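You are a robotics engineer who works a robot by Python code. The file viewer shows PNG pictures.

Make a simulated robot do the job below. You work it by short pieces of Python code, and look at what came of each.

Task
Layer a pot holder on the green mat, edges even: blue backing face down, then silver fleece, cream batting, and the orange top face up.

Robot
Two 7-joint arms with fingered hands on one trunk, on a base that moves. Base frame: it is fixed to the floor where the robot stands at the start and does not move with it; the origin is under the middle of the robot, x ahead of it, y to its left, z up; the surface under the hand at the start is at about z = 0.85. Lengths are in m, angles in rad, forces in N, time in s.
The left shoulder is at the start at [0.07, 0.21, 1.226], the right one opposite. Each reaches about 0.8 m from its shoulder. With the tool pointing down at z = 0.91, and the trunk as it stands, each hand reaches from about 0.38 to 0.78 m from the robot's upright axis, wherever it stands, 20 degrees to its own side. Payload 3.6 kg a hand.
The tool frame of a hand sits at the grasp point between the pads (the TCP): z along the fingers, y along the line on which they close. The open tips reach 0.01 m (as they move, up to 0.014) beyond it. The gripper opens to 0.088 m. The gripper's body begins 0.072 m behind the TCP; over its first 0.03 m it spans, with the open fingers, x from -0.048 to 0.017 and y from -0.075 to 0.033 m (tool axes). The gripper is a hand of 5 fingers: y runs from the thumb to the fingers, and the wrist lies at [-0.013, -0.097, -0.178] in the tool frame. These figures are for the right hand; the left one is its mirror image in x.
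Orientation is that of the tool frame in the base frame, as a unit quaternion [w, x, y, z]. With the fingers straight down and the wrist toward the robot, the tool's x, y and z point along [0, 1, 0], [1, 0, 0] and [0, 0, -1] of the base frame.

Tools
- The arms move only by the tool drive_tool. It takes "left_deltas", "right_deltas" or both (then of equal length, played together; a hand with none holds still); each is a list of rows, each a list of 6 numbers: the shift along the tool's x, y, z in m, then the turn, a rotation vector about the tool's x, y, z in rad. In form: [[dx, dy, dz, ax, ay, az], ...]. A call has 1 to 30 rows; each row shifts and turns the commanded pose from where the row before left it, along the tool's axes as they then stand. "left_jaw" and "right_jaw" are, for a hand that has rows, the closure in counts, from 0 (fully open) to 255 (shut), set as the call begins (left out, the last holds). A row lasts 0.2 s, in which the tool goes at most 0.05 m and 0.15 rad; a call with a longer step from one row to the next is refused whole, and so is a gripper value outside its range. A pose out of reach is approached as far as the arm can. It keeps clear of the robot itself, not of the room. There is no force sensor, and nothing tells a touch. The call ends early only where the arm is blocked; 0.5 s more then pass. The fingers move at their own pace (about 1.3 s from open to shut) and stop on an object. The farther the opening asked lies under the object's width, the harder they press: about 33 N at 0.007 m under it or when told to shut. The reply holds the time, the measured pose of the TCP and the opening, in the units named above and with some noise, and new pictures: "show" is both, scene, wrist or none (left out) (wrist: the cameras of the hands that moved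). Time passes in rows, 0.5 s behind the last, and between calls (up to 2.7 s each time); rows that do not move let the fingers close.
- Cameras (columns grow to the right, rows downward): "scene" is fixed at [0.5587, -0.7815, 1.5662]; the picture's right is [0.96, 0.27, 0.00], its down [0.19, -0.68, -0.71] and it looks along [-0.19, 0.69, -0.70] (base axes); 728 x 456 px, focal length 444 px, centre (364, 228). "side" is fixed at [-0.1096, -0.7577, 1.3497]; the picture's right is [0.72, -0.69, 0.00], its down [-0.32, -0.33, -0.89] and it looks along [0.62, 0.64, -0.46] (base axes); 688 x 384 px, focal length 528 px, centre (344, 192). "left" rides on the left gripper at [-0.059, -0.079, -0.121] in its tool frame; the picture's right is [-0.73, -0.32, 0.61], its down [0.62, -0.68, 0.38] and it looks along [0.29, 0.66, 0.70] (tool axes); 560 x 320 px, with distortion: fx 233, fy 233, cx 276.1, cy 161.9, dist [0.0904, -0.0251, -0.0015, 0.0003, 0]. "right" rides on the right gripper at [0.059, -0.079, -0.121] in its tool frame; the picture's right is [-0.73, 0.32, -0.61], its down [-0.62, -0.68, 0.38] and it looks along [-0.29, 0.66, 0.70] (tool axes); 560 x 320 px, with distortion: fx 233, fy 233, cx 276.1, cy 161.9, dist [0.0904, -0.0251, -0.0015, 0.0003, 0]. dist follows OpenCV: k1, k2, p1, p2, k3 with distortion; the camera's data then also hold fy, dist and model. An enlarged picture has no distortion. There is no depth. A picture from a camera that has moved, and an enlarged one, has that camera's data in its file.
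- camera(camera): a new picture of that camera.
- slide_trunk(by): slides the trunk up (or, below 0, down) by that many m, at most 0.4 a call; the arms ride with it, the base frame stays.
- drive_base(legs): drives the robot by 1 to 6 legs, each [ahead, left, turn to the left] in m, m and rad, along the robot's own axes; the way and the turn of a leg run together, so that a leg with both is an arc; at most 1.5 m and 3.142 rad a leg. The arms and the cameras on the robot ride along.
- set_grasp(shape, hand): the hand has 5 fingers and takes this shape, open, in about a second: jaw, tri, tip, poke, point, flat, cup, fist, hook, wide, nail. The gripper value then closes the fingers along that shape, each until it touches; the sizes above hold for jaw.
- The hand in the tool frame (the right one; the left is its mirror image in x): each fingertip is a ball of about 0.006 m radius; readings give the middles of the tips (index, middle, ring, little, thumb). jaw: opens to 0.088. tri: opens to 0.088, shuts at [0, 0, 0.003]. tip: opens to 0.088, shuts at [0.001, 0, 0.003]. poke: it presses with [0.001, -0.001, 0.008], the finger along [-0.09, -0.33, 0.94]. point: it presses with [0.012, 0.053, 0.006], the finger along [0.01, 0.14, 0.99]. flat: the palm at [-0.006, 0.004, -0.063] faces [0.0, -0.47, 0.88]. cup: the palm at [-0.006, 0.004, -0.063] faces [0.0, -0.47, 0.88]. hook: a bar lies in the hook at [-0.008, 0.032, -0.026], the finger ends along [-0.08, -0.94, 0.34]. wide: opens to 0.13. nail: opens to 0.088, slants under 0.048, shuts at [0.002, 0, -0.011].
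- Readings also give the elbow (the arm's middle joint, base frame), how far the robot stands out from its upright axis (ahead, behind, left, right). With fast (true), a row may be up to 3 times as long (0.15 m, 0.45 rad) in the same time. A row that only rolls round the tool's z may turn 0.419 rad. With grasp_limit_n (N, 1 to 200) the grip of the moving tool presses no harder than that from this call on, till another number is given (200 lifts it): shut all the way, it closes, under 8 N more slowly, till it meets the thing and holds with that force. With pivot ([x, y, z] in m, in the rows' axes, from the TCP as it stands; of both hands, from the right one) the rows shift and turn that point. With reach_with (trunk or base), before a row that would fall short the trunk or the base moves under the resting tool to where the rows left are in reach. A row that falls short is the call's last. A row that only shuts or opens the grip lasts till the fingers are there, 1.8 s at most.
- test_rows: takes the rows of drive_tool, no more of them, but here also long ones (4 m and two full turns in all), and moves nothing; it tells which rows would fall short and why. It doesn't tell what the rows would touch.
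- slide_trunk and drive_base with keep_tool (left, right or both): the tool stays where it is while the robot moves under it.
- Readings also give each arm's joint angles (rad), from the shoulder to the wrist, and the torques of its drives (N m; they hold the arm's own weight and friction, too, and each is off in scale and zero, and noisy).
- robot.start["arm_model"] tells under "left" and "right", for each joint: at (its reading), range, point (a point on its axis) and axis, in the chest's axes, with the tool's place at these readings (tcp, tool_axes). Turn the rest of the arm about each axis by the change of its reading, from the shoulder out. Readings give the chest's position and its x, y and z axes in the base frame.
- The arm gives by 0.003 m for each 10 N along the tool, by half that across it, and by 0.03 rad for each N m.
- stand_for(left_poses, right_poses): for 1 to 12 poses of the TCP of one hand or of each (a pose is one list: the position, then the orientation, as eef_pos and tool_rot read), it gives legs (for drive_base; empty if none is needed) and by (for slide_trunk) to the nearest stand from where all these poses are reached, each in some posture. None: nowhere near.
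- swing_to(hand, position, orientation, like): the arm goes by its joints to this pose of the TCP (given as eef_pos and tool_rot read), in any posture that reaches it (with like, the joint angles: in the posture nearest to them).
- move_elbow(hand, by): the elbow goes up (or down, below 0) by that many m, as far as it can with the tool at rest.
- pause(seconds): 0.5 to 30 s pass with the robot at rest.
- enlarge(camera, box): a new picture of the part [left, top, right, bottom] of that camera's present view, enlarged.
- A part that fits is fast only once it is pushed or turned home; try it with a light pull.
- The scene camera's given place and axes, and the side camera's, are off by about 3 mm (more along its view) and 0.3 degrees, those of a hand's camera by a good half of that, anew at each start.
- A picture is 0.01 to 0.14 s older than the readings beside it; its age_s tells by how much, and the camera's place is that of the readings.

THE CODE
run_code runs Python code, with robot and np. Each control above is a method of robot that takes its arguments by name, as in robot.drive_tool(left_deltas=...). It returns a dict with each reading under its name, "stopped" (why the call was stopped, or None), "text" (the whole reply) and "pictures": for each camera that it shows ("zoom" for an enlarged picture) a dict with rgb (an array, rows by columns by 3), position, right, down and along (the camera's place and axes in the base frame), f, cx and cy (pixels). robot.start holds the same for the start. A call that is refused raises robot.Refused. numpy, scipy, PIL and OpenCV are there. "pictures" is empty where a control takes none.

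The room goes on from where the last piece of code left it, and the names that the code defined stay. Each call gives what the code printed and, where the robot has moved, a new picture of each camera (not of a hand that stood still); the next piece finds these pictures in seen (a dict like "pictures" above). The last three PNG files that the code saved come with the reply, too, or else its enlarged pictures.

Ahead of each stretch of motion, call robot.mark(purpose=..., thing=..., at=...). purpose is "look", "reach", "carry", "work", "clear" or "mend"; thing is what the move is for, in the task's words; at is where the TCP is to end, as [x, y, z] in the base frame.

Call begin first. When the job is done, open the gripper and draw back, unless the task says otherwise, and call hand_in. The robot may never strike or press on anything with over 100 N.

Request:
begin()

```text
The code runs in /workdir/runs/start0.
clock: 0.0
left_eef_pos: [0.5221, -0.0449, 1.0847]
left_tool_rot: [-0.001, 0.707, 0.707, 0.001]
left_opening: 0.0878
left_shape: jaw
left_fingertips: [[-0.0053, 0.0496, 0.0016], [0.0088, 0.05, 0.0035], [0.0235, 0.0498, 0.0002], [0.0361, 0.0472, -0.0161], [0.0002, -0.0506, 0.0004]]
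left_joint angles: [1.813, 0.239, -1.719, 1.745, 1.136, -1.412, 1.571]
left_joint torques: [19.12, 1.21, 5.64, -1.4, -0.46, 0.02, -0.06]
left_elbow: [0.3678, 0.2555, 1.2947]
right_eef_pos: [0.3445, -0.4535, 1.0847]
right_tool_rot: [-0.001, 0.707, 0.707, 0.0]
right_opening: 0.0877
right_shape: jaw
right_fingertips: [[0.0054, 0.0495, 0.0019], [-0.0094, 0.0495, 0.0032], [-0.0235, 0.0501, 0.0004], [-0.0364, 0.048, -0.0163], [-0.0002, -0.0508, 0.0015]]
right_joint angles: [0.173, 2.553, -0.859, 2.251, 0.143, 0.155, 2.005]
right_joint torques: [3.45, 9.23, 2.12, -2.86, 0.03, -0.21, -0.22]
right_elbow: [0.0457, -0.3991, 1.4719]
trunk travel left (down, up): [-0.762, 0.178]
robot x, y, heading: [0.0001, -0.0018, -0.002]
stands out: [0.586, 0.267, 0.308, 0.515]
chest position: [0.002, -0.0014, 1.2255]
chest axes: [[1.0, 0.0, -0.0021], [0.0, 1.0, 0.0014], [0.0021, -0.0014, 1.0]]
at 0 s; pictures: scene, right, left, side
```

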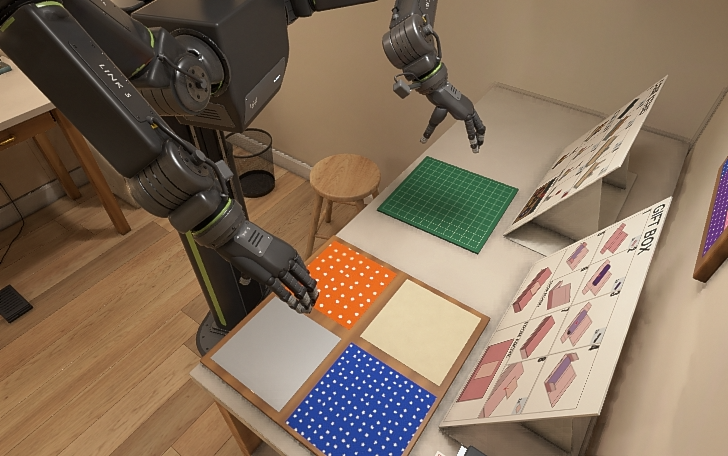

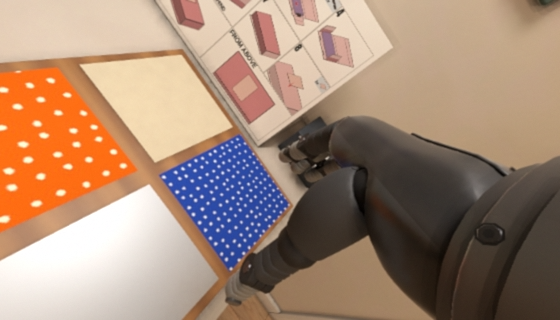

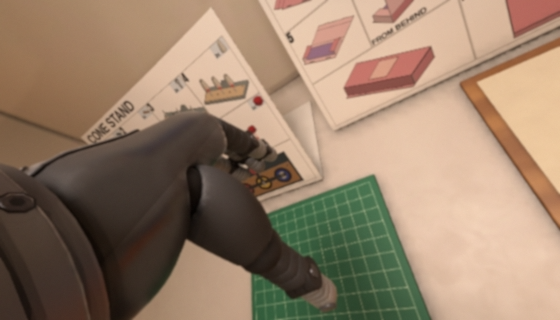

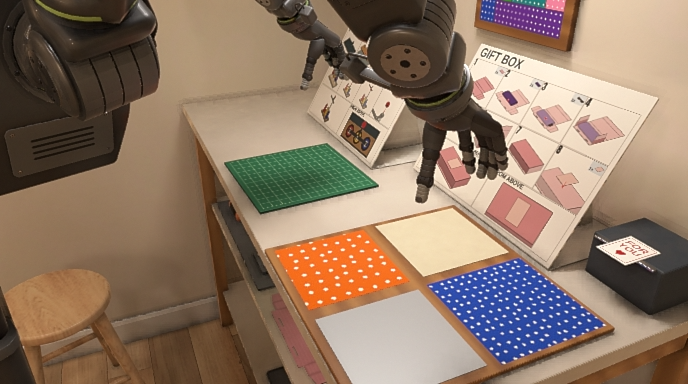

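```python
import json
print(robot.start.keys())
for k,v in robot.start['pictures'].items():
    print(k,{a:b for a,b in v.items() if a!='rgb'})
print(robot.start['arm_model'])
from PIL import Image
z1=robot.enlarge(camera='scene',box=[190,220,510,456])
z2=robot.enlarge(camera='side',box=[250,190,630,384])
z3=robot.enlarge(camera='scene',box=[360,140,540,270])
for z in (z1,z2,z3):
    p=z['pictures']['zoom']; print(p['rgb'].shape,{a:b for a,b in p.items() if a!='rgb'})
```

```text
dict_keys(['stopped', 'text', 'clock', 'left_eef_pos', 'left_tool_rot', 'left_opening', 'left_shape', 'left_fingertips', 'left_joint angles', 'left_joint torques', 'left_elbow', 'right_eef_pos', 'right_tool_rot', 'right_opening', 'right_shape', 'right_fingertips', 'right_joint angles', 'right_joint torques', 'right_elbow', 'trunk travel left (down, up)', 'robot x, y, heading', 'stands out', 'chest position', 'chest axes', 'pictures', 'arm_model'])
scene {'position': array([ 0.5587, -0.7815,  1.5662]), 'right': array([0.9632, 0.2689, 0.    ]), 'down': array([ 0.1888, -0.6763, -0.712 ]), 'along': array([-0.1915,  0.6858, -0.7022]), 'f': 444.5, 'cx': 364.0, 'cy': 228.0, 'age_s': 0.048}
right {'position': array([ 0.267 , -0.3953,  1.2041]), 'right': array([ 0.3218, -0.7268,  0.6068]), 'down': array([-0.6829, -0.6221, -0.383 ]), 'along': array([ 0.6558, -0.2911, -0.6965]), 'f': 233.0, 'cx': 276.1, 'cy': 161.9, 'fy': 233.0, 'dist': array([ 0.0904, -0.0251, -0.0015,  0.0003,  0.    ]), 'model': 'radial', 'age_s': 0.041}
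left {'position': array([ 0.4446, -0.1042,  1.2059]), 'right': array([-0.324 , -0.7247, -0.6081]), 'down': array([-0.681 ,  0.6248, -0.3819]), 'along': array([ 0.6568,  0.2903, -0.696 ]), 'f': 233.0, 'cx': 276.1, 'cy': 161.9, 'fy': 233.0, 'dist': array([ 0.0904, -0.0251, -0.0015,  0.0003,  0.    ]), 'model': 'radial', 'age_s': 0.033}
side {'position': array([-0.1096, -0.7577,  1.3497]), 'right': array([ 0.7195, -0.6945,  0.    ]), 'down': array([-0.3183, -0.3298, -0.8888]), 'along': array([ 0.6173,  0.6395, -0.4583]), 'f': 527.5, 'cx': 344.0, 'cy': 192.0, 'age_s': 0.084}
{'left': {'at': [1.8127, 0.23841, -1.71845, 1.74446, 1.13551, -1.41215, 1.57097], 'range': [[-1.15192, 2.96706], [-0.40143, 2.56563], [-2.56563, 2.56563], [0.03491, 2.51327], [-2.86234, 2.86234], [-1.41372, 1.41372], [-3.00197, 3.00197]], 'point': [[0.0674, 0.144, 0.0001], [0.0674, 0.212, 0.0], [0.1541, 0.2337, 0.0216], [0.3643, 0.2565, 0.0695], [0.4015, 0.1665, 0.0642], [0.4204, -0.0291, 0.0396], [0.4536, -0.0292, -0.0043]], 'axis': [[0.0, -1.0, 0.0014], [-0.2416, 0.0013, 0.9704], [-0.9429, -0.2365, -0.2345], [0.2053, 0.1417, -0.9684], [-0.0954, 0.9876, 0.1243], [-0.7967, -0.0009, -0.6044], [-0.6044, 0.0013, 0.7967]], 'slides': [False, False, False, False, False, False, False], 'tcp': [0.5179, -0.042, -0.1379], 'tool_axes': [[0.0, 1.0, -0.0017], [1.0, 0.0, 0.0033], [0.0033, -0.0017, -1.0]]}, 'right': {'at': [0.17349, 2.55411, -0.85853, 2.25182, 0.14224, 0.15464, 2.00556], 'range': [[-1.15192, 2.96706], [-0.40143, 2.56563], [-2.56563, 2.56563], [0.03491, 2.51327], [-2.86234, 2.86234], [-1.41372, 1.41372], [-3.00197, 3.00197]], 'point': [[0.0674, -0.1407, 0.0005], [0.0674, -0.2086, 0.0006], [0.054, -0.2595, 0.0761], [0.0436, -0.3967, 0.2435], [0.1139, -0.4339, 0.1869], [0.2423, -0.4619, 0.0388], [0.2755,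 -0.462, -0.005]], 'axis': [[0.0, -1.0, 0.0014], [-0.9846, -0.0002, -0.1748], [-0.1455, -0.5532, 0.8203], [0.682, 0.5446, 0.4882], [0.6485, -0.1415, -0.748], [0.723, 0.4219, 0.547], [0.604, -0.0019, -0.7969]], 'slides': [False, False, False, False, False, False, False], 'tcp': [0.3397, -0.4497, -0.1388], 'tool_axes': [[0.0005, 1.0, -0.002], [1.0, -0.0005, 0.0028], [0.0028, -0.002, -1.0]]}}
(456, 728, 3) {'position': array([ 0.5587, -0.7815,  1.5662]), 'right': array([0.9632, 0.2689, 0.    ]), 'down': array([ 0.1888, -0.6763, -0.712 ]), 'along': array([-0.1915,  0.6858, -0.7022]), 'f': 858.9, 'cx': 391.1, 'cy': 15.5, 'age_s': 0.048}
(384, 688, 3) {'position': array([-0.1096, -0.7577,  1.3497]), 'right': array([ 0.7195, -0.6945,  0.    ]), 'down': array([-0.3183, -0.3298, -0.8888]), 'along': array([ 0.6173,  0.6395, -0.4583]), 'f': 955.1, 'cx': 170.2, 'cy': 36.4, 'age_s': 0.084}
(456, 728, 3) {'position': array([ 0.5587, -0.7815,  1.5662]), 'right': array([0.9632, 0.2689, 0.    ]), 'down': array([ 0.1888, -0.6763, -0.712 ]), 'along': array([-0.1915,  0.6858, -0.7022]), 'f': 1559.1, 'cx': 62.3, 'cy': 308.7, 'age_s': 0.048}
at 0 s; pictures: 002_zoom.png, 003_zoom.png, 004_zoom.png
```

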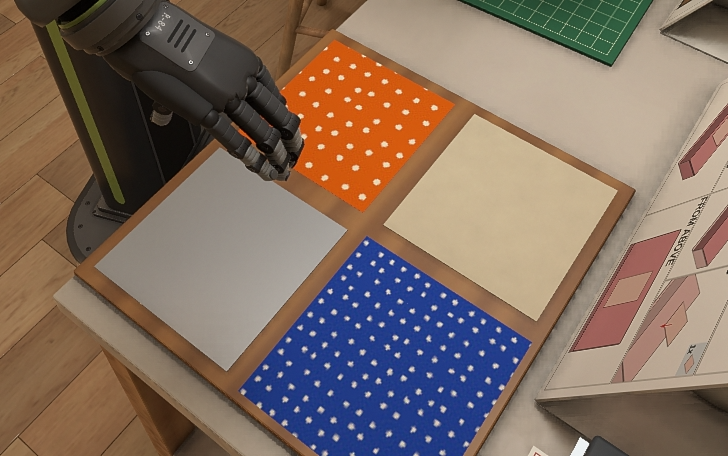

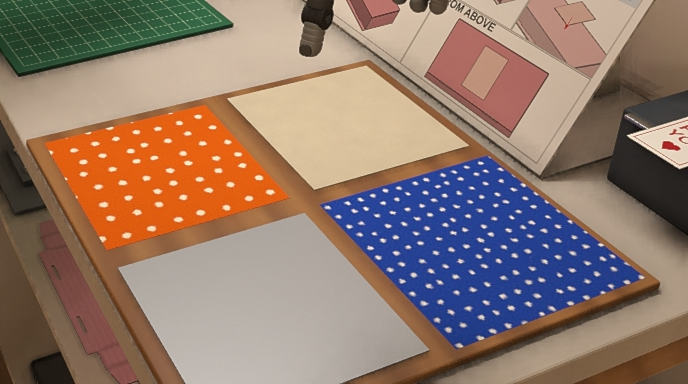

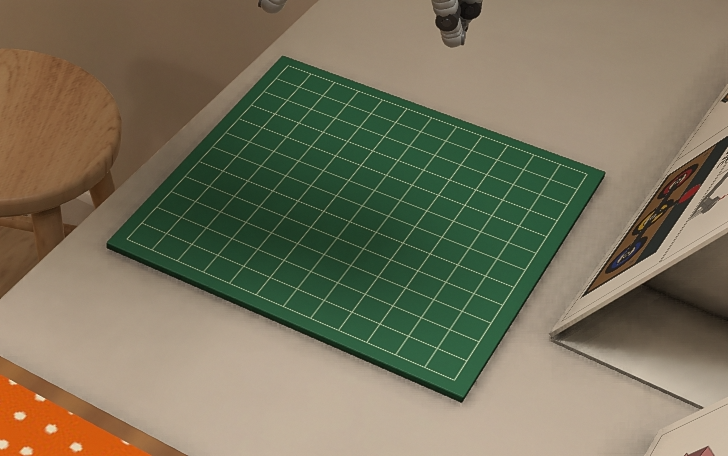

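```python
zz={}
zz['a']=robot.enlarge(camera='scene',box=[300,290,420,365])['pictures']['zoom']
zz['b']=robot.enlarge(camera='side',box=[370,250,485,314])['pictures']['zoom']
zz['c']=robot.enlarge(camera='side',box=[230,225,345,289])['pictures']['zoom']
```

```text
at 0 s; pictures: 005_zoom.png, 006_zoom.png, 007_zoom.png
```

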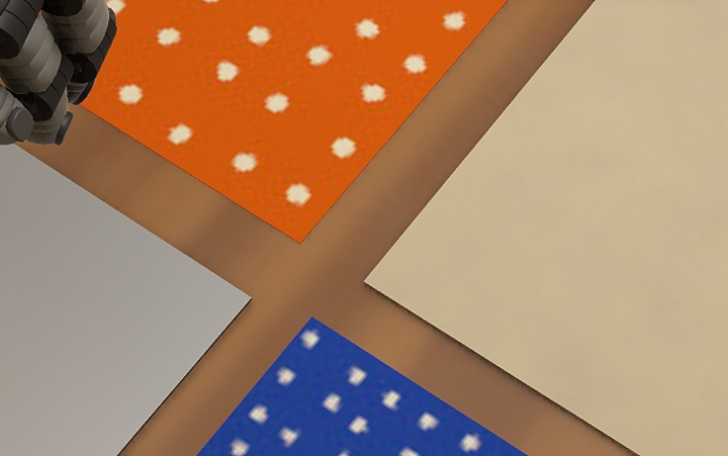

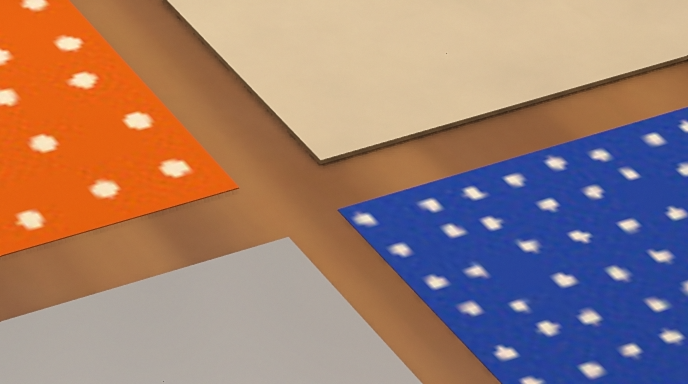

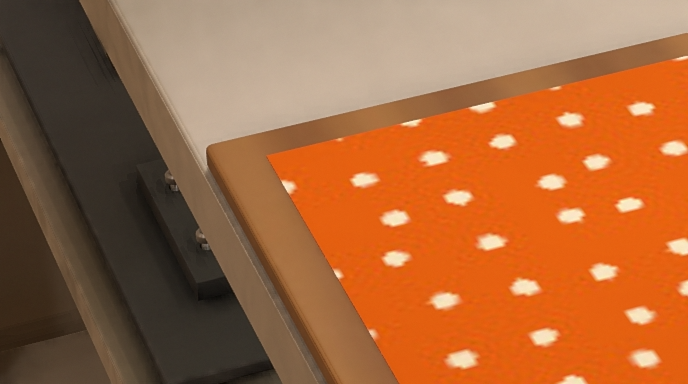

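```python
import cv2
from scipy.spatial.transform import Rotation as Rot
def ray(p,u,v):
    if 'dist' in p and p.get('dist') is not None:
        K=np.array([[p['f'],0,p['cx']],[0,p.get('fy',p['f']),p['cy']],[0,0,1]])
        x,y=cv2.undistortPoints(np.array([[[u,v]]],float),K,np.array(p['dist']))[0,0]
    else:
        x,y=(u-p['cx'])/p['f'],(v-p['cy'])/p['f']
    d=p['right']*x+p['down']*y+p['along']
    return np.array(p['position']),d/np.linalg.norm(d)
def onz(p,u,v,z):
    o,d=ray(p,u,v); return o+d*(z-o[2])/d[2]
def tri(*obs):
    A=np.zeros((3,3));b=np.zeros(3);L=[]
    for p,u,v in obs:
        o,d=ray(p,u,v);M=np.eye(3)-np.outer(d,d);A+=M;b+=M@o;L.append((o,M))
    X=np.linalg.solve(A,b)
    return X,[round(float(np.linalg.norm(M@(X-o))),4) for o,M in L]
def proj(p,X):
    X=np.atleast_2d(X)-p['position']
    c=np.stack([X@p['right'],X@p['down'],X@p['along']],1)
    if 'dist' in p and p.get('dist') is not None:
        K=np.array([[p['f'],0,p['cx']],[0,p.get('fy',p['f']),p['cy']],[0,0,1]])
        return cv2.projectPoints(c,np.zeros(3),np.zeros(3),K,np.array(p['dist']))[0][:,0]
    return c[:,:2]/c[:,2:]*p['f']+[p['cx'],p['cy']]
np.set_printoptions(precision=4,suppress=True,linewidth=150)
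A=z1['pictures']['zoom'];B=z2['pictures']['zoom'];C=z3['pictures']['zoom']
print('orange inner',tri((zz['a'],301,243),(zz['b'],238,187)))
print('cream inner',tri((zz['a'],364,282),(zz['b'],321,160)))
print('silver inner',tri((zz['a'],252,297),(zz['b'],289,237)))
print('blue inner',tri((zz['a'],312,317),(zz['b'],338,210)))
for n,a,b in [('orange FL',(454,103),(206,105)),('orange NL',(335,41),(46,143)),('cream NL',(474,114),(227,98)),('cream FL',(618,190),(365,66)),('cream FR',(537,320),(468,146)),('blue FL',(531,342),(488,156)),('blue NR',(240,391),(457,349)),('silver FR',(227,370),(429,351)),('board FL',(635,189),(369,61)),('board NL',(333,30),(27,140))]:
    print(n,tri((A,*a),(B,*b)))
S0=robot.start['pictures']['scene'];D0=robot.start['pictures']['side']
for n,a,b in [('mat NL',(282,56),(224,162)),('mat FL',(605,172),(327,143)),('mat FR',(463,398),(379,184)),('mat NR',(107,243),(260,211))]:
    print(n,tri((C,*a),(D0,*b)))
```

```text
orange inner (array([ 0.4133, -0.3587,  0.8631]), [0.0011, 0.0011])
cream inner (array([ 0.4355, -0.3676,  0.8648]), [0.0011, 0.0011])
silver inner (array([ 0.405 , -0.3815,  0.8646]), [0.0013, 0.0013])
blue inner (array([ 0.4238, -0.3823,  0.8633]), [0.0012, 0.0012])
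orange FL (array([ 0.4672, -0.2085,  0.8659]), [0.0019, 0.0019])
orange NL (array([ 0.3169, -0.1518,  0.8628]), [0.0004, 0.0004])
cream NL (array([ 0.4902, -0.2161,  0.8664]), [0.0006, 0.0006])
cream FL (array([ 0.6426, -0.2704,  0.8656]), [0.0011, 0.0011])
cream FR (array([ 0.5875, -0.4225,  0.8652]), [0.0018, 0.0018])
blue FL (array([ 0.5856, -0.4434,  0.8656]), [0.002, 0.002])
blue NR (array([ 0.3656, -0.5453,  0.862 ]), [0.0019, 0.0019])
silver FR (array([ 0.3491, -0.5332,  0.8633]), [0.0023, 0.0023])
board FL (array([ 0.6586, -0.2638,  0.8633]), [0.0016, 0.0016])
board NL (array([ 0.3086, -0.1341,  0.8613]), [0.0002, 0.0002])
mat NL (array([0.455 , 0.2191, 0.8617]), [0.0001, 0.0001])
mat FL (array([0.6986, 0.1399, 0.863 ]), [0.0003, 0.0003])
mat FR (array([ 0.6219, -0.1043,  0.8639]), [0.0001, 0.0001])
mat NR (array([ 0.3785, -0.0247,  0.8622]), [0.0005, 0.0005])
at 0 s; pictures: none, as the robot has not moved
```

```python
from scipy import ndimage as ndi
from scipy.optimize import least_squares
def samp(img,uv):
    return np.stack([ndi.map_coordinates(img[...,c],[uv[:,1],uv[:,0]],order=1,mode='nearest') for c in range(3)],1)
def rect(p,c,th,z,half=0.15,res=0.0005):
    n=int(2*half/res); a=(np.arange(n)-n/2+0.5)*res
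    U=np.array([np.cos(th),np.sin(th),0]);V=np.array([-np.sin(th),np.cos(th),0])
    uu,vv=np.meshgrid(-a,-a,indexing='ij')   # up = +u, left = +v
    X=np.array([c[0],c[1],z])+uu.reshape(-1,1)*U+vv.reshape(-1,1)*V
    q=proj(p,X).astype(np.float32).reshape(n,n,2)-0.5
    return cv2.remap(p['rgb'],q[...,0],q[...,1],cv2.INTER_CUBIC)
R0=robot.start['pictures']['right'];L0=robot.start['pictures']['left']
th=np.radians(-20)
ims=[rect(p,(0.42,-0.37),th,0.862,0.24,0.001) for p in (S0,D0,R0)]
Image.fromarray(np.hstack(ims)).save('r1.png')
ims=[rect(p,(0.54,0.057),th,0.861,0.24,0.001) for p in (S0,D0,L0)]
Image.fromarray(np.hstack(ims)).save('r2.png')
```

```text
at 0 s; pictures: r1.png, r2.png
```

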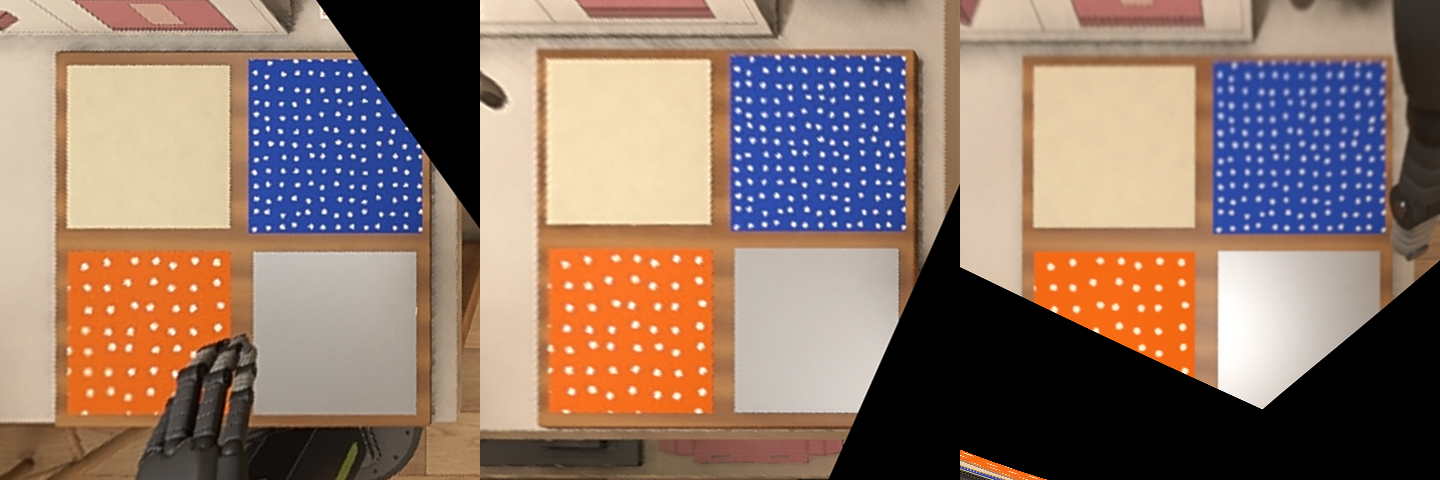

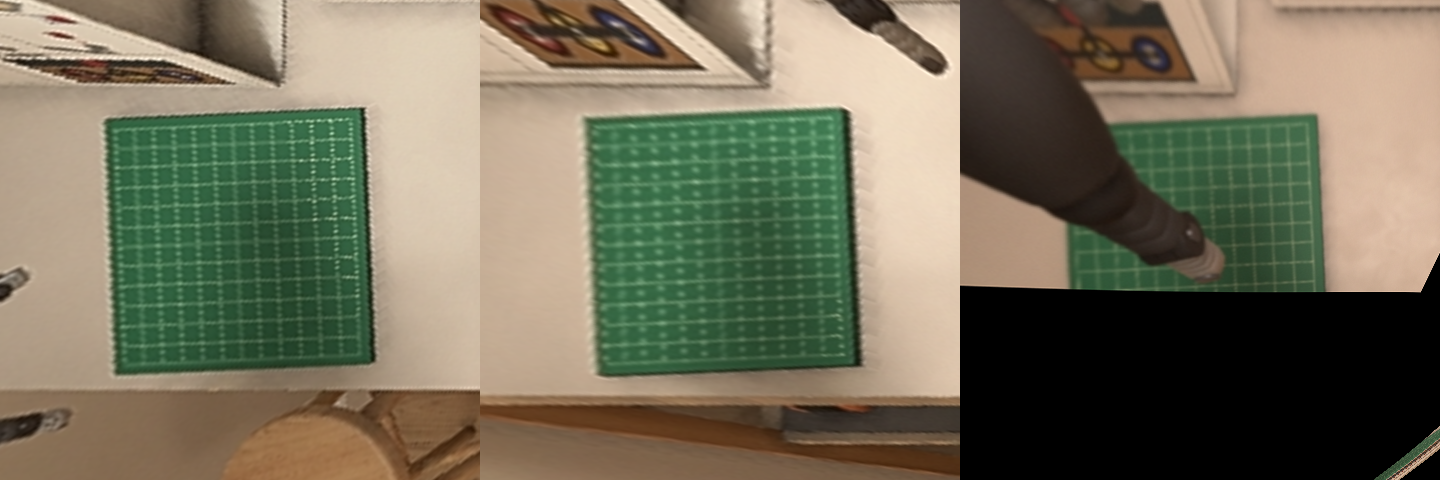

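```python
def sq(c,th,s,z):
    U=np.array([np.cos(th),np.sin(th),0]);V=np.array([-np.sin(th),np.cos(th),0])
    C=np.array([c[0],c[1],z])
    return np.array([C+s/2*(a*U+b*V) for a,b in [(-1,1),(1,1),(1,-1),(-1,-1)]]) # NL,FL,FR,NR
def edgepts(p,quad,w=0.007,n=24,skip=()):
    img=ndi.gaussian_filter(p['rgb'].astype(float),(0.7,0.7,0));H,W=img.shape[:2];out=[]
    cen=quad.mean(0)
    for e in range(4):
        if e in skip: continue
        a,b=quad[e],quad[(e+1)%4];nrm=(a+b)/2-cen;nrm/=np.linalg.norm(nrm)
        for t in np.linspace(0.06,0.94,n):
            s=np.linspace(-w,w,71);X=a+(b-a)*t+s[:,None]*nrm
            uv=proj(p,X)
            if uv.min()<2 or uv[:,0].max()>W-2 or uv[:,1].max()>H-2: continue
            c=samp(img,uv-0.5);g=np.linalg.norm(np.gradient(c,axis=0),axis=1);g=ndi.gaussian_filter1d(g,1.5)
            i=np.argmax(g)
            if i in(0,70):continue
            out.append((e,*uv[i],s[i]))
    return np.array(out)
def zoom_on(cam,base,X,m=8):
    q=proj(base,X);H,W=base['rgb'].shape[:2]
    box=[max(0,int(q[:,0].min()-m)),max(0,int(q[:,1].min()-m)),min(W,int(q[:,0].max()+m)),min(H,int(q[:,1].max()+m))]
    return robot.enlarge(camera=cam,box=box)['pictures']['zoom']
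U=np.array([np.cos(th),np.sin(th),0]);V=np.array([-np.sin(th),np.cos(th),0])
c0=np.array([0.42,-0.37,0])
init={'cream':(c0+0.094*U+0.091*V,th,0.163,0.864),'blue':(c0+0.095*U-0.096*V,th,0.174,0.862),'orange':(c0-0.093*U+0.09*V,th,0.163,0.862),'silver':(c0-0.093*U-0.095*V,th,0.163,0.863),'mat':((0.5385,0.0575,0),np.radians(-17.6),0.256,0.861)}
bases={'scene':S0,'side':D0,'right':R0,'left':L0}
Z={}
for n,a in init.items():
    for cam in ('scene','side','right','left'):
        if cam=='left' and n!='mat':continue
        if cam=='right' and n=='mat':continue
        try: Z[n,cam]=zoom_on(cam,bases[cam],sq(*a))
        except Exception as e: print(n,cam,e)
E={k:edgepts(p,sq(*init[k[0]]),w=0.008) for k,p in Z.items()}
for k,e in E.items():
    print(k,[ (i,int((e[:,0]==i).sum()),round(1000*np.median(e[e[:,0]==i,3]),1),round(1000*np.std(e[e[:,0]==i,3]),1)) for i in range(4) if (e[:,0]==i).any()])
```

```text
('cream', 'scene') [(0, 24, np.float64(-1.1), np.float64(0.1)), (1, 24, np.float64(-0.7), np.float64(0.0)), (2, 24, np.float64(0.5), np.float64(0.1)), (3, 24, np.float64(0.0), np.float64(0.0))]
('cream', 'side') [(0, 22, np.float64(-2.1), np.float64(0.2)), (1, 24, np.float64(2.7), np.float64(0.1)), (2, 24, np.float64(2.5), np.float64(0.1)), (3, 24, np.float64(-1.8), np.float64(0.1))]
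('cream', 'right') [(0, 18, np.float64(-7.5), np.float64(0.2)), (1, 24, np.float64(-3.7), np.float64(0.1)), (2, 24, np.float64(4.7), np.float64(0.1)), (3, 24, np.float64(0.9), np.float64(0.1))]
('blue', 'scene') [(0, 24, np.float64(0.7), np.float64(2.1)), (1, 14, np.float64(-1.4), np.float64(0.2)), (2, 9, np.float64(-0.5), np.float64(0.0)), (3, 22, np.float64(1.4), np.float64(2.5))]
('blue', 'side') [(0, 23, np.float64(-1.4), np.float64(2.3)), (1, 24, np.float64(2.4), np.float64(1.6)), (2, 24, np.float64(2.7), np.float64(1.8)), (3, 24, np.float64(-0.5), np.float64(2.5))]
('blue', 'right') [(0, 22, np.float64(-3.9), np.float64(0.1)), (1, 24, np.float64(-4.1), np.float64(2.0)), (2, 24, np.float64(2.2), np.float64(2.3)), (3, 24, np.float64(2.1), np.float64(3.2))]
('orange', 'scene') [(0, 24, np.float64(0.7), np.float64(0.1)), (1, 22, np.float64(0.0), np.float64(2.4)), (2, 23, np.float64(-1.1), np.float64(3.0)), (3, 24, np.float64(-0.5), np.float64(1.8))]
('orange', 'side') [(0, 24, np.float64(-0.6), np.float64(0.1)), (1, 23, np.float64(2.3), np.float64(3.1)), (2, 22, np.float64(0.9), np.float64(1.8)), (3, 24, np.float64(-1.8), np.float64(0.1))]
('orange', 'right') [(0, 8, np.float64(6.5), np.float64(4.6)), (1, 22, np.float64(-0.2), np.float64(2.7)), (2, 19, np.float64(3.2), np.float64(4.2))]
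('silver', 'scene') [(0, 24, np.float64(-0.5), np.float64(1.3)), (1, 24, np.float64(0.0), np.float64(0.0)), (2, 24, np.float64(0.0), np.float64(0.0)), (3, 24, np.float64(-0.5), np.float64(0.1))]
('silver', 'side') [(0, 24, np.float64(-2.5), np.float64(0.1)), (1, 24, np.float64(2.3), np.float64(0.1)), (2, 8, np.float64(3.0), np.float64(0.0)), (3, 18, np.float64(-1.6), np.float64(0.1))]
('silver', 'right') [(0, 22, np.float64(-4.6), np.float64(0.1)), (1, 24, np.float64(0.0), np.float64(0.0)), (2, 8, np.float64(3.0), np.float64(0.1))]
('mat', 'scene') [(0, 24, np.float64(2.5), np.float64(0.2)), (1, 24, np.float64(0.9), np.float64(0.2)), (2, 24, np.float64(2.7), np.float64(0.1)), (3, 24, np.float64(0.7), np.float64(0.1))]
('mat', 'side') [(0, 23, np.float64(1.8), np.float64(0.4)), (1, 24, np.float64(1.6), np.float64(0.1)), (2, 6, np.float64(0.6), np.float64(0.2)), (3, 24, np.float64(3.0), np.float64(0.6))]
('mat', 'left') [(0, 13, np.float64(4.8), np.float64(3.9)), (1, 23, np.float64(-5.5), np.float64(2.7)), (2, 18, np.float64(-4.8), np.float64(0.2))]
at 0 s; pictures: 020_zoom.png, 021_zoom.png, 022_zoom.png
```

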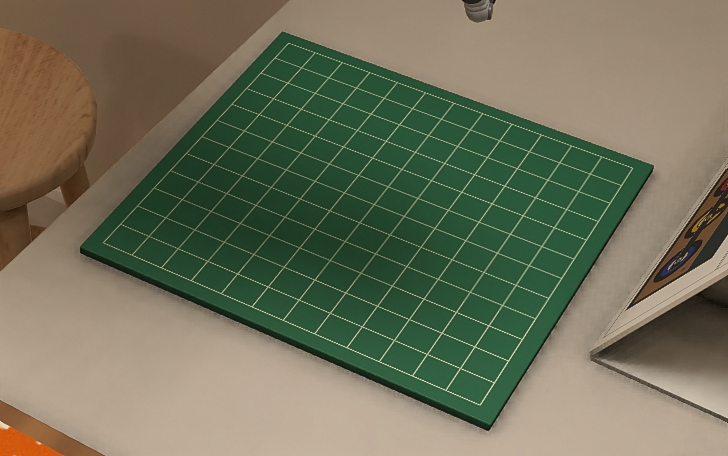

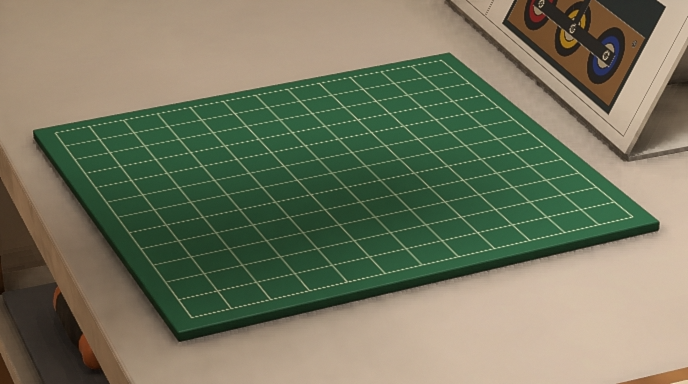

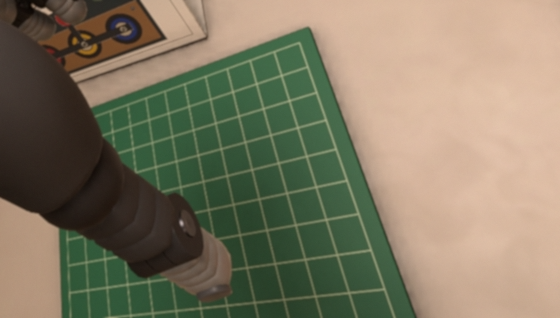

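```python
def corr(p,d):
    R=Rot.from_rotvec(d[3:]).as_matrix();q=dict(p)
    q['position']=p['position']+d[:3]
    for k in('right','down','along'):q[k]=R@p[k]
    return q
def rays(p,uv):
    uv=np.atleast_2d(uv).astype(float)
    if p.get('dist') is not None:
        K=np.array([[p['f'],0,p['cx']],[0,p.get('fy',p['f']),p['cy']],[0,0,1]])
        xy=cv2.undistortPoints(uv[:,None,:].copy(),K,np.array(p['dist']))[:,0]
    else: xy=(uv-[p['cx'],p['cy']])/p['f']
    return xy[:,:1]*p['right']+xy[:,1:]*p['down']+p['along']
def onzs(p,uv,z):
    d=rays(p,uv);return p['position']+d*((z-p['position'][2])/d[:,2:])
def ridge(p,c,t,s,z,N,w=0.005,off=(0,0)):
    img=p['rgb'][...,0].astype(float);H,W=img.shape;out=[]
    Um=np.array([np.cos(t),np.sin(t),0]);Vm=np.array([-np.sin(t),np.cos(t),0]);Cc=np.array([c[0],c[1],z])+off[0]*Um+off[1]*Vm
    for ax,(a,b) in enumerate([(Um,Vm),(Vm,Um)]):
        for i in range(N+1):
            for j in range(N):
                ss=np.linspace(-w,w,51);X=Cc+a*((i/N-.5)*s+ss[:,None])+b*((j+.5)/N-.5)*s
                uv=proj(p,X)
                if uv.min()<2 or uv[:,0].max()>W-2 or uv[:,1].max()>H-2: continue
                col=samp(p['rgb'].astype(float),uv-.5)
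                if not (col[[0,-1],1]>1.3*col[[0,-1],0]).all():continue
                g=ndi.gaussian_filter1d(col[:,0],2);k=np.argmax(g)
                if k<3 or k>47 or g[k]-np.median(g)<10:continue
                out.append((ax,i,*uv[k],ss[k]))
    return np.array(out)
g=onzs(Z['mat','scene'],[(289,43),(634,169),(481,405),(104,244)],0.861);print(g,np.linalg.norm(g-np.roll(g,1,0),axis=1))
gc=g.mean(0);gs=np.linalg.norm(g-np.roll(g,1,0),axis=1).mean()
G={cam:ridge(Z['mat',cam],gc,np.radians(-17.6),gs,0.861,12,off=(-0.006,0.005) if cam=='left' else (0,0)) for cam in('scene','side','left')}
for k,v in G.items():print(k,len(v),np.std(v[:,4]))
names=['cream','blue','orange','silver'];thk={'cream':0.002,'blue':0.0003,'orange':0.0003,'silver':0.001};cams=['scene','side','right','left']
def res(x):
    r=[];dc={c:x[6*i:6*i+6] for i,c in enumerate(cams)};zb=x[24]
    for i,n in enumerate(names):
        cx,cy,t,s=x[25+4*i:29+4*i];Um=np.array([np.cos(t),np.sin(t)]);Vm=np.array([-np.sin(t),np.cos(t)]);N=np.array([Vm,Um,-Vm,-Um])
        for c in cams[:3]:
            e=E[n,c];X=onzs(corr(Z[n,c],dc[c]),e[:,1:3],zb+thk[n])[:,:2]-[cx,cy]
            r.append(((X*N[e[:,0].astype(int)]).sum(1)-s/2)/0.0005)
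    cx,cy,t,s,zm=x[41:46];N=np.array([[np.cos(t),np.sin(t)],[-np.sin(t),np.cos(t)]])
    for c,e in G.items():
        X=onzs(corr(Z['mat',c],dc[c]),e[:,2:4],zm)[:,:2]-[cx,cy]
        r.append(((X*N[e[:,0].astype(int)]).sum(1)-(e[:,1]/12-.5)*s)/0.0005)
    r=np.concatenate(r);r=np.sign(r)*np.sqrt(np.log1p(r*r))
    pr=[]
    for c in cams:
        k=1 if c in('scene','side') else 0.6
        pr+=list(dc[c][:3]/(0.003*k))+list(dc[c][3:]/(0.005*k))
    return np.concatenate([r*0.6,pr])
x0=np.concatenate([np.zeros(24),[0.862]]+[[init[n][0][0],init[n][0][1],th,init[n][2]] for n in names]+[[gc[0],gc[1],np.radians(-17.6),gs,0.861]])
sol=least_squares(res,x0,x_scale=0.001);x=sol.x
cov=np.linalg.inv(sol.jac.T@sol.jac);sd=np.sqrt(np.diag(cov))
DC={c:x[6*i:6*i+6] for i,c in enumerate(cams)};print(DC);print('zb',x[24],sd[24])
P={n:x[25+4*i:29+4*i] for i,n in enumerate(names)};print(P);print('mat',x[41:46],sd[41:46]);MAT=x[41:46]
```

```text
[[ 0.4616  0.209   0.861 ]
 [ 0.6875  0.1363  0.861 ]
 [ 0.6161 -0.0881  0.861 ]
 [ 0.391  -0.0176  0.861 ]] [0.2373 0.2373 0.2355 0.2359]
scene 312 0.0003411581581743122
side 312 0.0009784863241364312
left 137 0.0012084417228468997
{'scene': array([-0.0004, -0.0021,  0.0005,  0.    , -0.0016,  0.0017]), 'side': array([ 0.0009,  0.0001, -0.0028,  0.0011,  0.0022,  0.0037]), 'right': array([-0.0018,  0.0027,  0.0017,  0.0006, -0.0024,  0.002 ]), 'left': array([ 0.0016, -0.002 , -0.0008, -0.0013,  0.    , -0.0011])}
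zb 0.8587806416321381 0.0017407622783401607
{'cream': array([ 0.5385, -0.3169, -0.3468,  0.1632]), 'blue': array([ 0.475 , -0.4927, -0.3473,  0.175 ]), 'orange': array([ 0.3628, -0.2529, -0.3475,  0.1632]), 'silver': array([ 0.2993, -0.4287, -0.3477,  0.1635])}
mat [ 0.5377  0.0634 -0.3042  0.238   0.8569] [0.0016 0.0019 0.0017 0.0008 0.0017]
at 0 s; pictures: none, as the robot has not moved
```

```python
RB=np.array([[0,1,0],[1,0,0],[0,0,-1.]])
def ori(yaw,tilt=0,roll=0):
    return Rot.from_euler('z',yaw).as_matrix()@RB@Rot.from_rotvec([tilt,0,0]).as_matrix()@Rot.from_rotvec([0,roll,0]).as_matrix()
def q2R(q): return Rot.from_quat([q[1],q[2],q[3],q[0]]).as_matrix()
def R2q(R):
    q=Rot.from_matrix(R).as_quat();return [q[3],q[0],q[1],q[2]]
def meas(r,h): return np.array(r[h+'_eef_pos']),q2R(r[h+'_tool_rot'])
cur={h:(meas(robot.start,h)[0],RB.copy()) for h in('left','right')}
def rows_of(start,poses):
    p,R=start;out=[]
    for p2,R2 in poses:
        out.append([float(a) for a in list(R.T@(np.array(p2)-p))+list(Rot.from_matrix(R.T@R2).as_rotvec())]);p,R=np.array(p2),R2
    return out
def line(a,b,n,ease=True):
    rv=Rot.from_matrix(a[1].T@b[1]).as_rotvec();out=[]
    for i in range(1,n+1):
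        t=i/n
        if ease:t=0.5*t+0.5*(t*t*(3-2*t))
        out.append((np.array(a[0])*(1-t)+np.array(b[0])*t,a[1]@Rot.from_rotvec(rv*t).as_matrix()))
    return out
last=robot.start
def go(right=None,left=None,**kw):
    global last
    n=max(len(right or []),len(left or []));a={}
    for h,ps in(('right',right),('left',left)):
        if ps:
            ps=list(ps)+[ps[-1]]*(n-len(ps));a[h+'_deltas']=rows_of(cur[h],ps)
    r=robot.drive_tool(**a,**kw);last=r
    for h,ps in(('right',right),('left',left)):
        if ps:
            cur[h]=(np.array(ps[-1][0]),ps[-1][1]);p,R=meas(r,h)
            print(h,'pos',p,'err mm',np.round(1000*(p-cur[h][0]),1),'rot err',np.round(Rot.from_matrix(R@cur[h][1].T).as_rotvec(),3),'open',r[h+'_opening'])
    if r['stopped']:print('STOPPED',r['stopped'],r['text'])
    return r
th=-0.3473;U=np.array([np.cos(th),np.sin(th),0]);V=np.array([-np.sin(th),np.cos(th),0]);EZ=np.array([0,0,1.])
tm=MAT[2];UM=np.array([np.cos(tm),np.sin(tm),0]);VM=np.array([-np.sin(tm),np.cos(tm),0]);MC=np.array([MAT[0],MAT[1],0])
def C3(n): return np.array([P[n][0],P[n][1],0])
gb=C3('blue')+U*0.06
poses=[(gb+EZ*0.90,ori(th)),(gb+EZ*0.868,ori(th)),(C3('blue')-U*0.05+EZ*1.05,ori(th)),(MC+UM*0.09+EZ*1.04,ori(tm)),(MC+EZ*0.97,ori(tm)),(MC-UM*0.06+EZ*0.868,ori(tm)),(MC-UM*0.06+EZ*0.868,ori(tm,0.5)),(MC-UM*0.06+EZ*0.868,ori(tm,-0.5))]
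print(ori(0,0.5))
lp=(np.array([0.53,0.33,1.05]),ori(np.radians(-60)))
print(robot.test_rows(right_deltas=rows_of(cur['right'],poses),left_deltas=rows_of(cur['left'],[lp]*len(poses)))['text'])
```

```text
[[ 0.      0.8776 -0.4794]
 [ 1.      0.      0.    ]
 [ 0.     -0.4794 -0.8776]]
right hand would fall short: row 4, 5, 6, 7, 8 (row 4: joint 1, 2 at its end (1 is at the shoulder); short by 0.186 m and 0.017 rad; the last pose is in reach with the trunk moved by -0.5 m; with reach_with the robot looks for a place from which the rows are in reach)
left fingertips at the last pose, as now bent (base frame): [[0.549, 0.286, 1.05], [0.562, 0.292, 1.049], [0.574, 0.299, 1.052], [0.584, 0.307, 1.068], [0.504, 0.374, 1.051]]
right fingertips at the last pose, as now bent (base frame): [[0.523, 0.075, 0.89], [0.52, 0.061, 0.89], [0.514, 0.048, 0.893], [0.501, 0.038, 0.906], [0.438, 0.096, 0.844]]
at 0 s; pictures: scene, side
```

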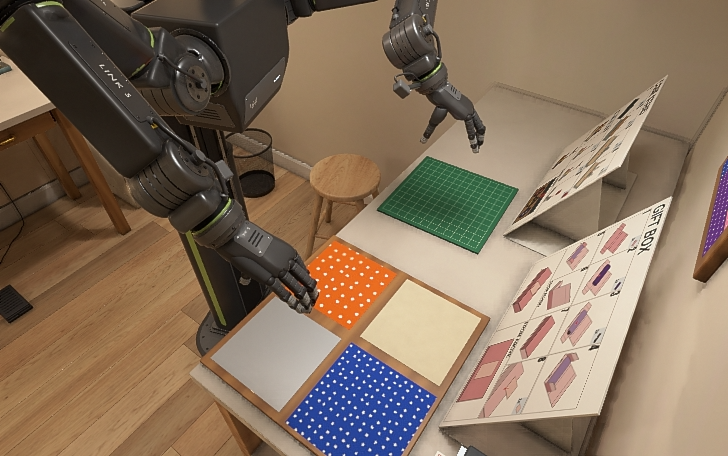

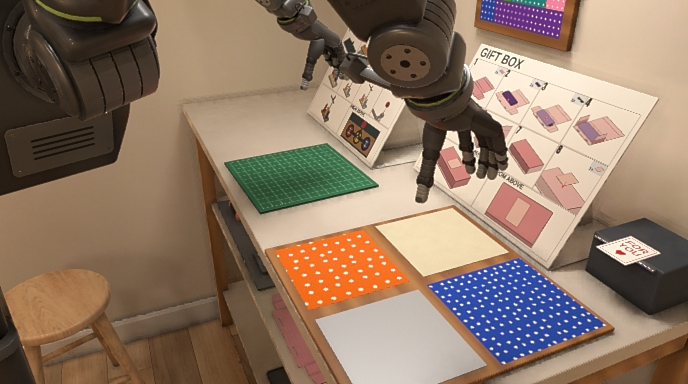

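```python
AM=robot.start['arm_model'];CH=np.array(robot.start['chest position']);CA=np.array(robot.start['chest axes']).T
def fk(h,q,ch=None,full=False):
    m=AM[h];R=np.eye(3);t=np.zeros(3);pts=[]
    for i in range(7):
        a=np.array(m['axis'][i]);p=np.array(m['point'][i]);pts.append(R@p+t)
        Ri=Rot.from_rotvec(a/np.linalg.norm(a)*(q[i]-m['at'][i])).as_matrix()
        t=t+R@(p-Ri@p);R=R@Ri
    ch=CH if ch is None else ch
    pos=ch+CA@(R@np.array(m['tcp'])+t);Rt=CA@R@np.array(m['tool_axes']).T
    if full:return pos,Rt,np.array([ch+CA@p for p in pts])
    return pos,Rt
rng=np.random.default_rng(0)
def ik(h,pose,ch=None,n=8,q0=None):
    lim=np.array(AM[h]['range']);best=[]
    for k in range(n):
        s=rng.uniform(lim[:,0],lim[:,1]) if (k or q0 is None) else np.clip(q0,lim[:,0]+1e-3,lim[:,1]-1e-3)
        def f(q):
            p,R=fk(h,q,ch);u=(q-lim.mean(1))/(lim[:,1]-lim[:,0])*2
            return np.concatenate([(p-pose[0])*10,Rot.from_matrix(R@pose[1].T).as_rotvec()*2,0.02*u**5])
        r=least_squares(f,s,bounds=(lim[:,0],lim[:,1]),max_nfev=60)
        e=np.linalg.norm(r.fun[:6]);mg=np.min(np.minimum(r.x-lim[:,0],lim[:,1]-r.x));best.append((e>0.01,-mg,e,r.x))
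    best.sort(key=lambda a:(a[0],a[2] if a[0] else a[1]));return best[0]
for yaw in (tm,tm+np.pi/2):
    D=np.array([np.cos(yaw),np.sin(yaw),0])
    for name,p in [('hi +',MC+D*0.09+EZ*1.03),('hi -',MC-D*0.09+EZ*1.03),('lo -',MC-D*0.06+EZ*0.868),('lo +',MC+D*0.06+EZ*0.868)]:
        b=ik('right',(p,ori(yaw)),n=4);print(round(yaw,2),name,b[0],round(-b[1],2),round(b[2],3),b[3].round(2),fk('right',b[3],full=True)[2][3])
y2=tm+np.pi/2
poses=[(gb+EZ*0.90,ori(th)),(gb+EZ*0.868,ori(th)),(C3('blue')-U*0.05+EZ*1.05,ori(th)),(MC+VM*0.09+EZ*1.04,ori(y2)),(MC+EZ*0.97,ori(y2)),(MC-VM*0.06+EZ*0.868,ori(y2)),(MC-VM*0.09+EZ*1.04,ori(y2)),(MC+VM*0.06+EZ*0.868,ori(y2))]
print(robot.test_rows(right_deltas=rows_of(cur['right'],poses),left_deltas=rows_of(cur['left'],[lp]*len(poses)))['text'])
```

```text
-0.3 hi + False 0.25 0.0 [ 1.85 -0.03 -2.1   1.18  1.37 -1.16  1.63] [ 0.3672 -0.1749  1.2965]
-0.3 hi - False 0.21 0.0 [ 2.16 -0.19 -2.15  1.75 -1.64  1.18 -0.94] [ 0.3244 -0.1285  1.3782]
-0.3 lo - False 0.18 0.0 [ 1.63 -0.18 -2.24  1.51 -2.09  1.23 -0.89] [ 0.3678 -0.1333  1.224 ]
-0.3 lo + True 0.0 0.774 [ 1.26 -0.4   2.57  0.03  0.18  0.93 -2.33] [ 0.3362 -0.1048  1.113 ]
1.27 hi + False 0.41 0.0 [ 1.54  0.01 -1.58  1.05  1.71 -0.92 -0.28] [ 0.3763 -0.184   1.2152]
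1.27 hi - False 0.52 0.0 [ 1.55  0.62 -1.6   1.72  1.68 -0.89 -0.21] [ 0.3358 -0.3647  1.2203]
1.27 lo - False 0.31 0.0 [ 0.85  0.38 -1.07  1.46 -1.99  1.06  2.69] [ 0.2991 -0.3001  1.041 ]
1.27 lo + False 0.35 0.0 [ 1.01  0.   -1.17  0.98 -1.96  0.96  2.65] [ 0.3347 -0.1838  1.0711]
right hand would fall short: row 4, 5, 6, 7, 8 (row 4: joint 1, 2 at its end (1 is at the shoulder); short by 0.196 m and 0.489 rad; another posture of the arm reaches the last pose; with reach_with the robot looks for a place from which the rows are in reach)
left fingertips at the last pose, as now bent (base frame): [[0.549, 0.286, 1.05], [0.562, 0.292, 1.049], [0.574, 0.299, 1.052], [0.584, 0.307, 1.068], [0.504, 0.374, 1.051]]
right fingertips at the last pose, as now bent (base frame): [[0.565, 0.171, 0.867], [0.578, 0.167, 0.866], [0.592, 0.163, 0.869], [0.603, 0.157, 0.885], [0.54, 0.075, 0.868]]
at 0 s; pictures: scene, side
```

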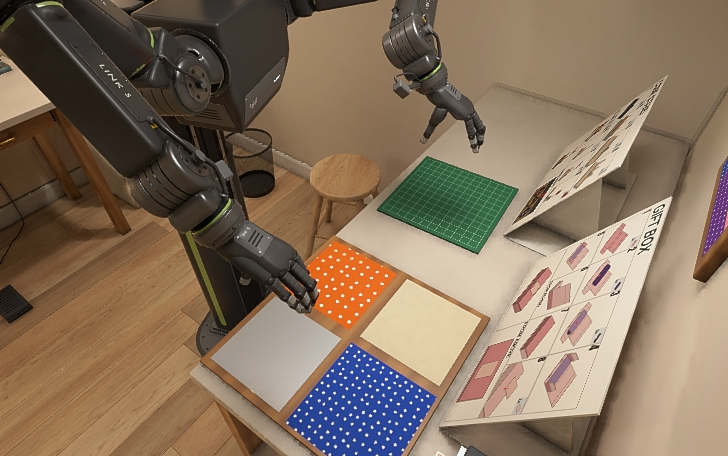

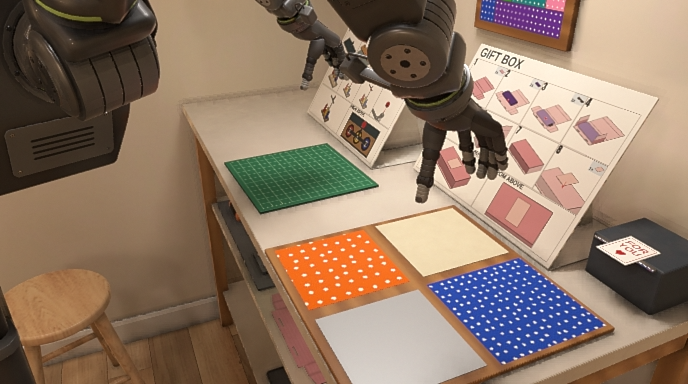

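```python
def track(h,poses,q0,ch=None):
    out=[];q=np.array(q0)
    for ps in poses:
        b=ik(h,ps,ch,n=1,q0=q);q=b[3];out.append(b)
    return out
qs=np.array([1.0,0.5,-1.2,1.4,1.4,-1.0,0.3])
for yaw in (th,th+np.pi/2):
    D=np.array([np.cos(yaw),np.sin(yaw),0]);print('yaw',yaw)
    for n,s in [('blue',0.06),('blue',-0.06),('silver',-0.055),('silver',0.055),('cream',-0.055),('cream',0.055),('orange',-0.055),('orange',0.055)]:
        for z in (0.868,1.03):
            b=ik('right',(C3(n)+D*s+EZ*z,ori(yaw)),n=1,q0=qs);print(n,s,z,b[0],round(-b[1],2),b[3].round(2),fk('right',b[3],full=True)[2][3])
```

```text
yaw -0.3473
blue 0.06 0.868 False 0.65 [ 0.54  1.2  -0.77  1.39  0.91 -0.76  0.63] [ 0.154  -0.4883  1.1241]
blue 0.06 1.03 False 0.43 [ 1.47  1.42 -1.51  1.58  1.2  -0.98  0.62] [ 0.1441 -0.5089  1.2197]
blue -0.06 0.868 False 0.61 [ 0.24  1.58 -0.86  1.91  0.58 -0.62  1.3 ] [ 0.092  -0.517   1.2127]
blue -0.06 1.03 False 0.42 [ 0.52  1.88 -0.78  2.09  1.14 -0.78  0.97] [ 0.0512 -0.5087  1.2993]
silver -0.055 0.868 False 0.1 [ 0.5   1.89 -1.63  2.42 -0.25 -0.75  2.05] [ 0.0351 -0.5105  1.2849]
silver -0.055 1.03 True 0.0 [ 1.27  2.34 -1.5   2.51  1.29 -0.78  0.65] [-0.1149 -0.4497  1.2851]
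silver 0.055 0.868 False 0.37 [ 0.44  1.74 -1.24  2.14  0.26 -0.63  1.67] [ 0.0678 -0.5171  1.251 ]
silver 0.055 1.03 False 0.17 [ 0.92  2.03 -1.18  2.34  1.05 -0.8   1.03] [-0.0122 -0.4972  1.302 ]
cream -0.055 0.868 False 0.32 [ 1.21  1.13 -1.75  1.99  0.5  -1.1   1.6 ] [ 0.2131 -0.4759  1.1656]
cream -0.055 1.03 False 0.18 [ 1.97  1.21 -2.09  2.18  0.95 -1.24  1.45] [ 0.1965 -0.4882  1.2633]
cream 0.055 0.868 False 0.48 [ 1.16  0.96 -1.56  1.52  0.7  -0.93  1.26] [ 0.253  -0.4446  1.1469]
cream 0.055 1.03 False 0.32 [ 1.77  1.04 -1.89  1.7   1.05 -1.1   1.17] [ 0.2456 -0.4614  1.2517]
orange -0.055 0.868 True 0.0 [ 1.6   1.   -2.57  2.51  0.17 -1.41  2.28] [ 0.2496 -0.4592  1.2061]
orange -0.055 1.03 True 0.0 [ 2.33  1.05 -2.41  2.51  1.25 -1.34  1.77] [ 0.2074 -0.466   1.3276]
orange 0.055 0.868 False 0.18 [ 1.23  1.19 -1.89  2.25  0.35 -1.24  1.79] [ 0.1967 -0.4852  1.1708]
orange 0.055 1.03 False 0.05 [ 2.14  1.27 -2.26  2.47  0.9  -1.35  1.63] [ 0.1734 -0.4967  1.2697]
yaw 1.2234963267948966
blue 0.06 0.868 False 0.28 [ 1.04  1.13 -1.38  1.04  2.23 -1.13 -1.61] [ 0.207  -0.4754  1.151 ]
blue 0.06 1.03 False 0.13 [ 1.79  1.27 -1.93  1.26  2.32 -1.28 -1.39] [ 0.1858 -0.4949  1.241 ]
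blue -0.06 0.868 False 0.0 [ 1.13  1.06 -1.63  0.49  2.5  -1.41 -2.02] [ 0.2281 -0.4629  1.1494]
blue -0.06 1.03 True 0.0 [ 2.12  1.22 -2.57  0.92  2.66 -1.41 -1.8 ] [ 0.1845 -0.4927  1.2676]
silver -0.055 0.868 False 0.45 [ 1.23  1.76 -1.91  1.64  2.41 -0.93 -1.88] [ 0.0372 -0.5164  1.2267]
silver -0.055 1.03 False 0.22 [ 0.89  2.01 -1.23  1.82  2.47 -1.2  -1.65] [-0.0073 -0.4989  1.3004]
silver 0.055 0.868 False 0.59 [ 0.92  1.66 -1.59  1.92  2.22 -0.68 -1.51] [ 0.0698 -0.5181  1.2247]
silver 0.055 1.03 False 0.37 [ 1.02  1.89 -1.21  2.1   2.25 -1.05 -1.23] [ 0.0138 -0.5095  1.2719]
cream -0.055 0.868 False 0.37 [ 1.03  1.06 -1.33  1.17  2.1  -1.05 -1.41] [ 0.2221 -0.4641  1.1416]
cream -0.055 1.03 False 0.23 [ 1.69  1.2  -1.8   1.38  2.24 -1.18 -1.2 ] [ 0.2081 -0.485   1.2359]
cream 0.055 0.868 False 0.46 [ 1.07  0.88 -1.35  1.23  1.93 -0.96 -1.15] [ 0.2634 -0.4284  1.1276]
cream 0.055 1.03 False 0.34 [ 1.6   1.   -1.67  1.42  2.11 -1.08 -0.95] [ 0.2591 -0.4528  1.2278]
orange -0.055 0.868 False 0.48 [-0.08  1.49 -0.49  2.03  1.84 -0.67 -1.07] [ 0.0919 -0.5145  1.1842]
orange -0.055 1.03 False 0.29 [ 0.84  1.74 -0.98  2.22  2.09 -0.94 -0.91] [ 0.0589 -0.5164  1.2567]
orange 0.055 0.868 False 0.43 [ 0.7   1.23 -1.2   2.08  1.43 -0.72 -0.55] [ 0.1597 -0.4902  1.1347]
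orange 0.055 1.03 False 0.24 [ 1.43  1.38 -1.49  2.28  1.76 -0.94 -0.41] [ 0.1558 -0.5056  1.216 ]
at 0 s; pictures: none, as the robot has not moved
```

```python
qa=np.array(robot.start['right_joint angles'])
pre=(C3('blue')+U*0.045+EZ*0.97,ori(th))
b=ik('right',pre,n=1,q0=np.array([0.9,1.2,-1.1,1.5,1.0,-0.85,0.65]));qb=b[3];print(b)
for t in np.linspace(0,1,11):
    p,R,pts=fk('right',qa*(1-t)+qb*t,full=True);print(round(t,1),p,'u',round((p+R@[0,0.06,0])@U,3),R[:,2],pts[3])
# gift box stand corners
for n,a,bb in [('bottom R',(440,424),(551,268)),('top R',(599,415),(658,98)),('top L',(671,197),(479,40))]:
    X,e=tri((corr(S0,DC['scene']),*a),(corr(D0,DC['side']),*bb));print(n,X,e,X@U,X@V)
print(C3('blue')@U+0.0875)
```

```text
(np.False_, np.float64(-0.55645144927836), np.float64(1.223662912742073e-05), array([ 1.1193,  1.4346, -1.3071,  1.6183,  1.0881, -0.8573,  0.7169]))
0.0 [ 0.3414 -0.451   1.085 ] u 0.531 [ 0.0004  0.0004 -1.    ] [ 0.0463 -0.3987  1.4682]
0.1 [ 0.3654 -0.4838  1.0907] u 0.566 [ 0.1412 -0.0234 -0.9897] [ 0.0286 -0.4253  1.4423]
0.2 [ 0.3837 -0.5158  1.091 ] u 0.594 [ 0.241  -0.0566 -0.9689] [ 0.0165 -0.449   1.4128]
0.3 [ 0.3983 -0.5442  1.0848] u 0.616 [ 0.2995 -0.0902 -0.9498] [ 0.0107 -0.4696  1.381 ]
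0.4 [ 0.4111 -0.5664  1.0719] u 0.636 [ 0.3209 -0.1157 -0.94  ] [ 0.0113 -0.4867  1.3481]
0.5 [ 0.4243 -0.5804  1.0538] u 0.653 [ 0.3115 -0.127  -0.9417] [ 0.0186 -0.5003  1.3156]
0.6 [ 0.4391 -0.5847  1.0326] u 0.669 [ 0.2778 -0.1213 -0.953 ] [ 0.0321 -0.5101  1.2848]
0.7 [ 0.4563 -0.579   1.0111] u 0.684 [ 0.2256 -0.0998 -0.9691] [ 0.0514 -0.516   1.257 ]
0.8 [ 0.4756 -0.5635  0.9919] u 0.698 [ 0.1594 -0.0673 -0.9849] [ 0.0758 -0.518   1.2334]
0.9 [ 0.4964 -0.5393  0.9776] u 0.71 [ 0.083  -0.0312 -0.9961] [ 0.1041 -0.516   1.2148]
1.0 [ 0.5173 -0.508   0.97  ] u 0.719 [ 0.  0. -1.] [ 0.1353 -0.5101  1.2021]
bottom R [ 0.5983 -0.4858  0.8599] [0.0035, 0.0035] 0.7279652054115135 -0.2531230065322849
top R [ 0.7382 -0.5362  1.114 ] [0.0012, 0.0012] 0.8766402574811644 -0.25291387304791896
top L [ 0.8763 -0.1421  1.1182] [0.0053, 0.0053] 0.8723581983752299 0.1646166002744833
0.7017948158134755
at 0 s; pictures: none, as the robot has not moved
```

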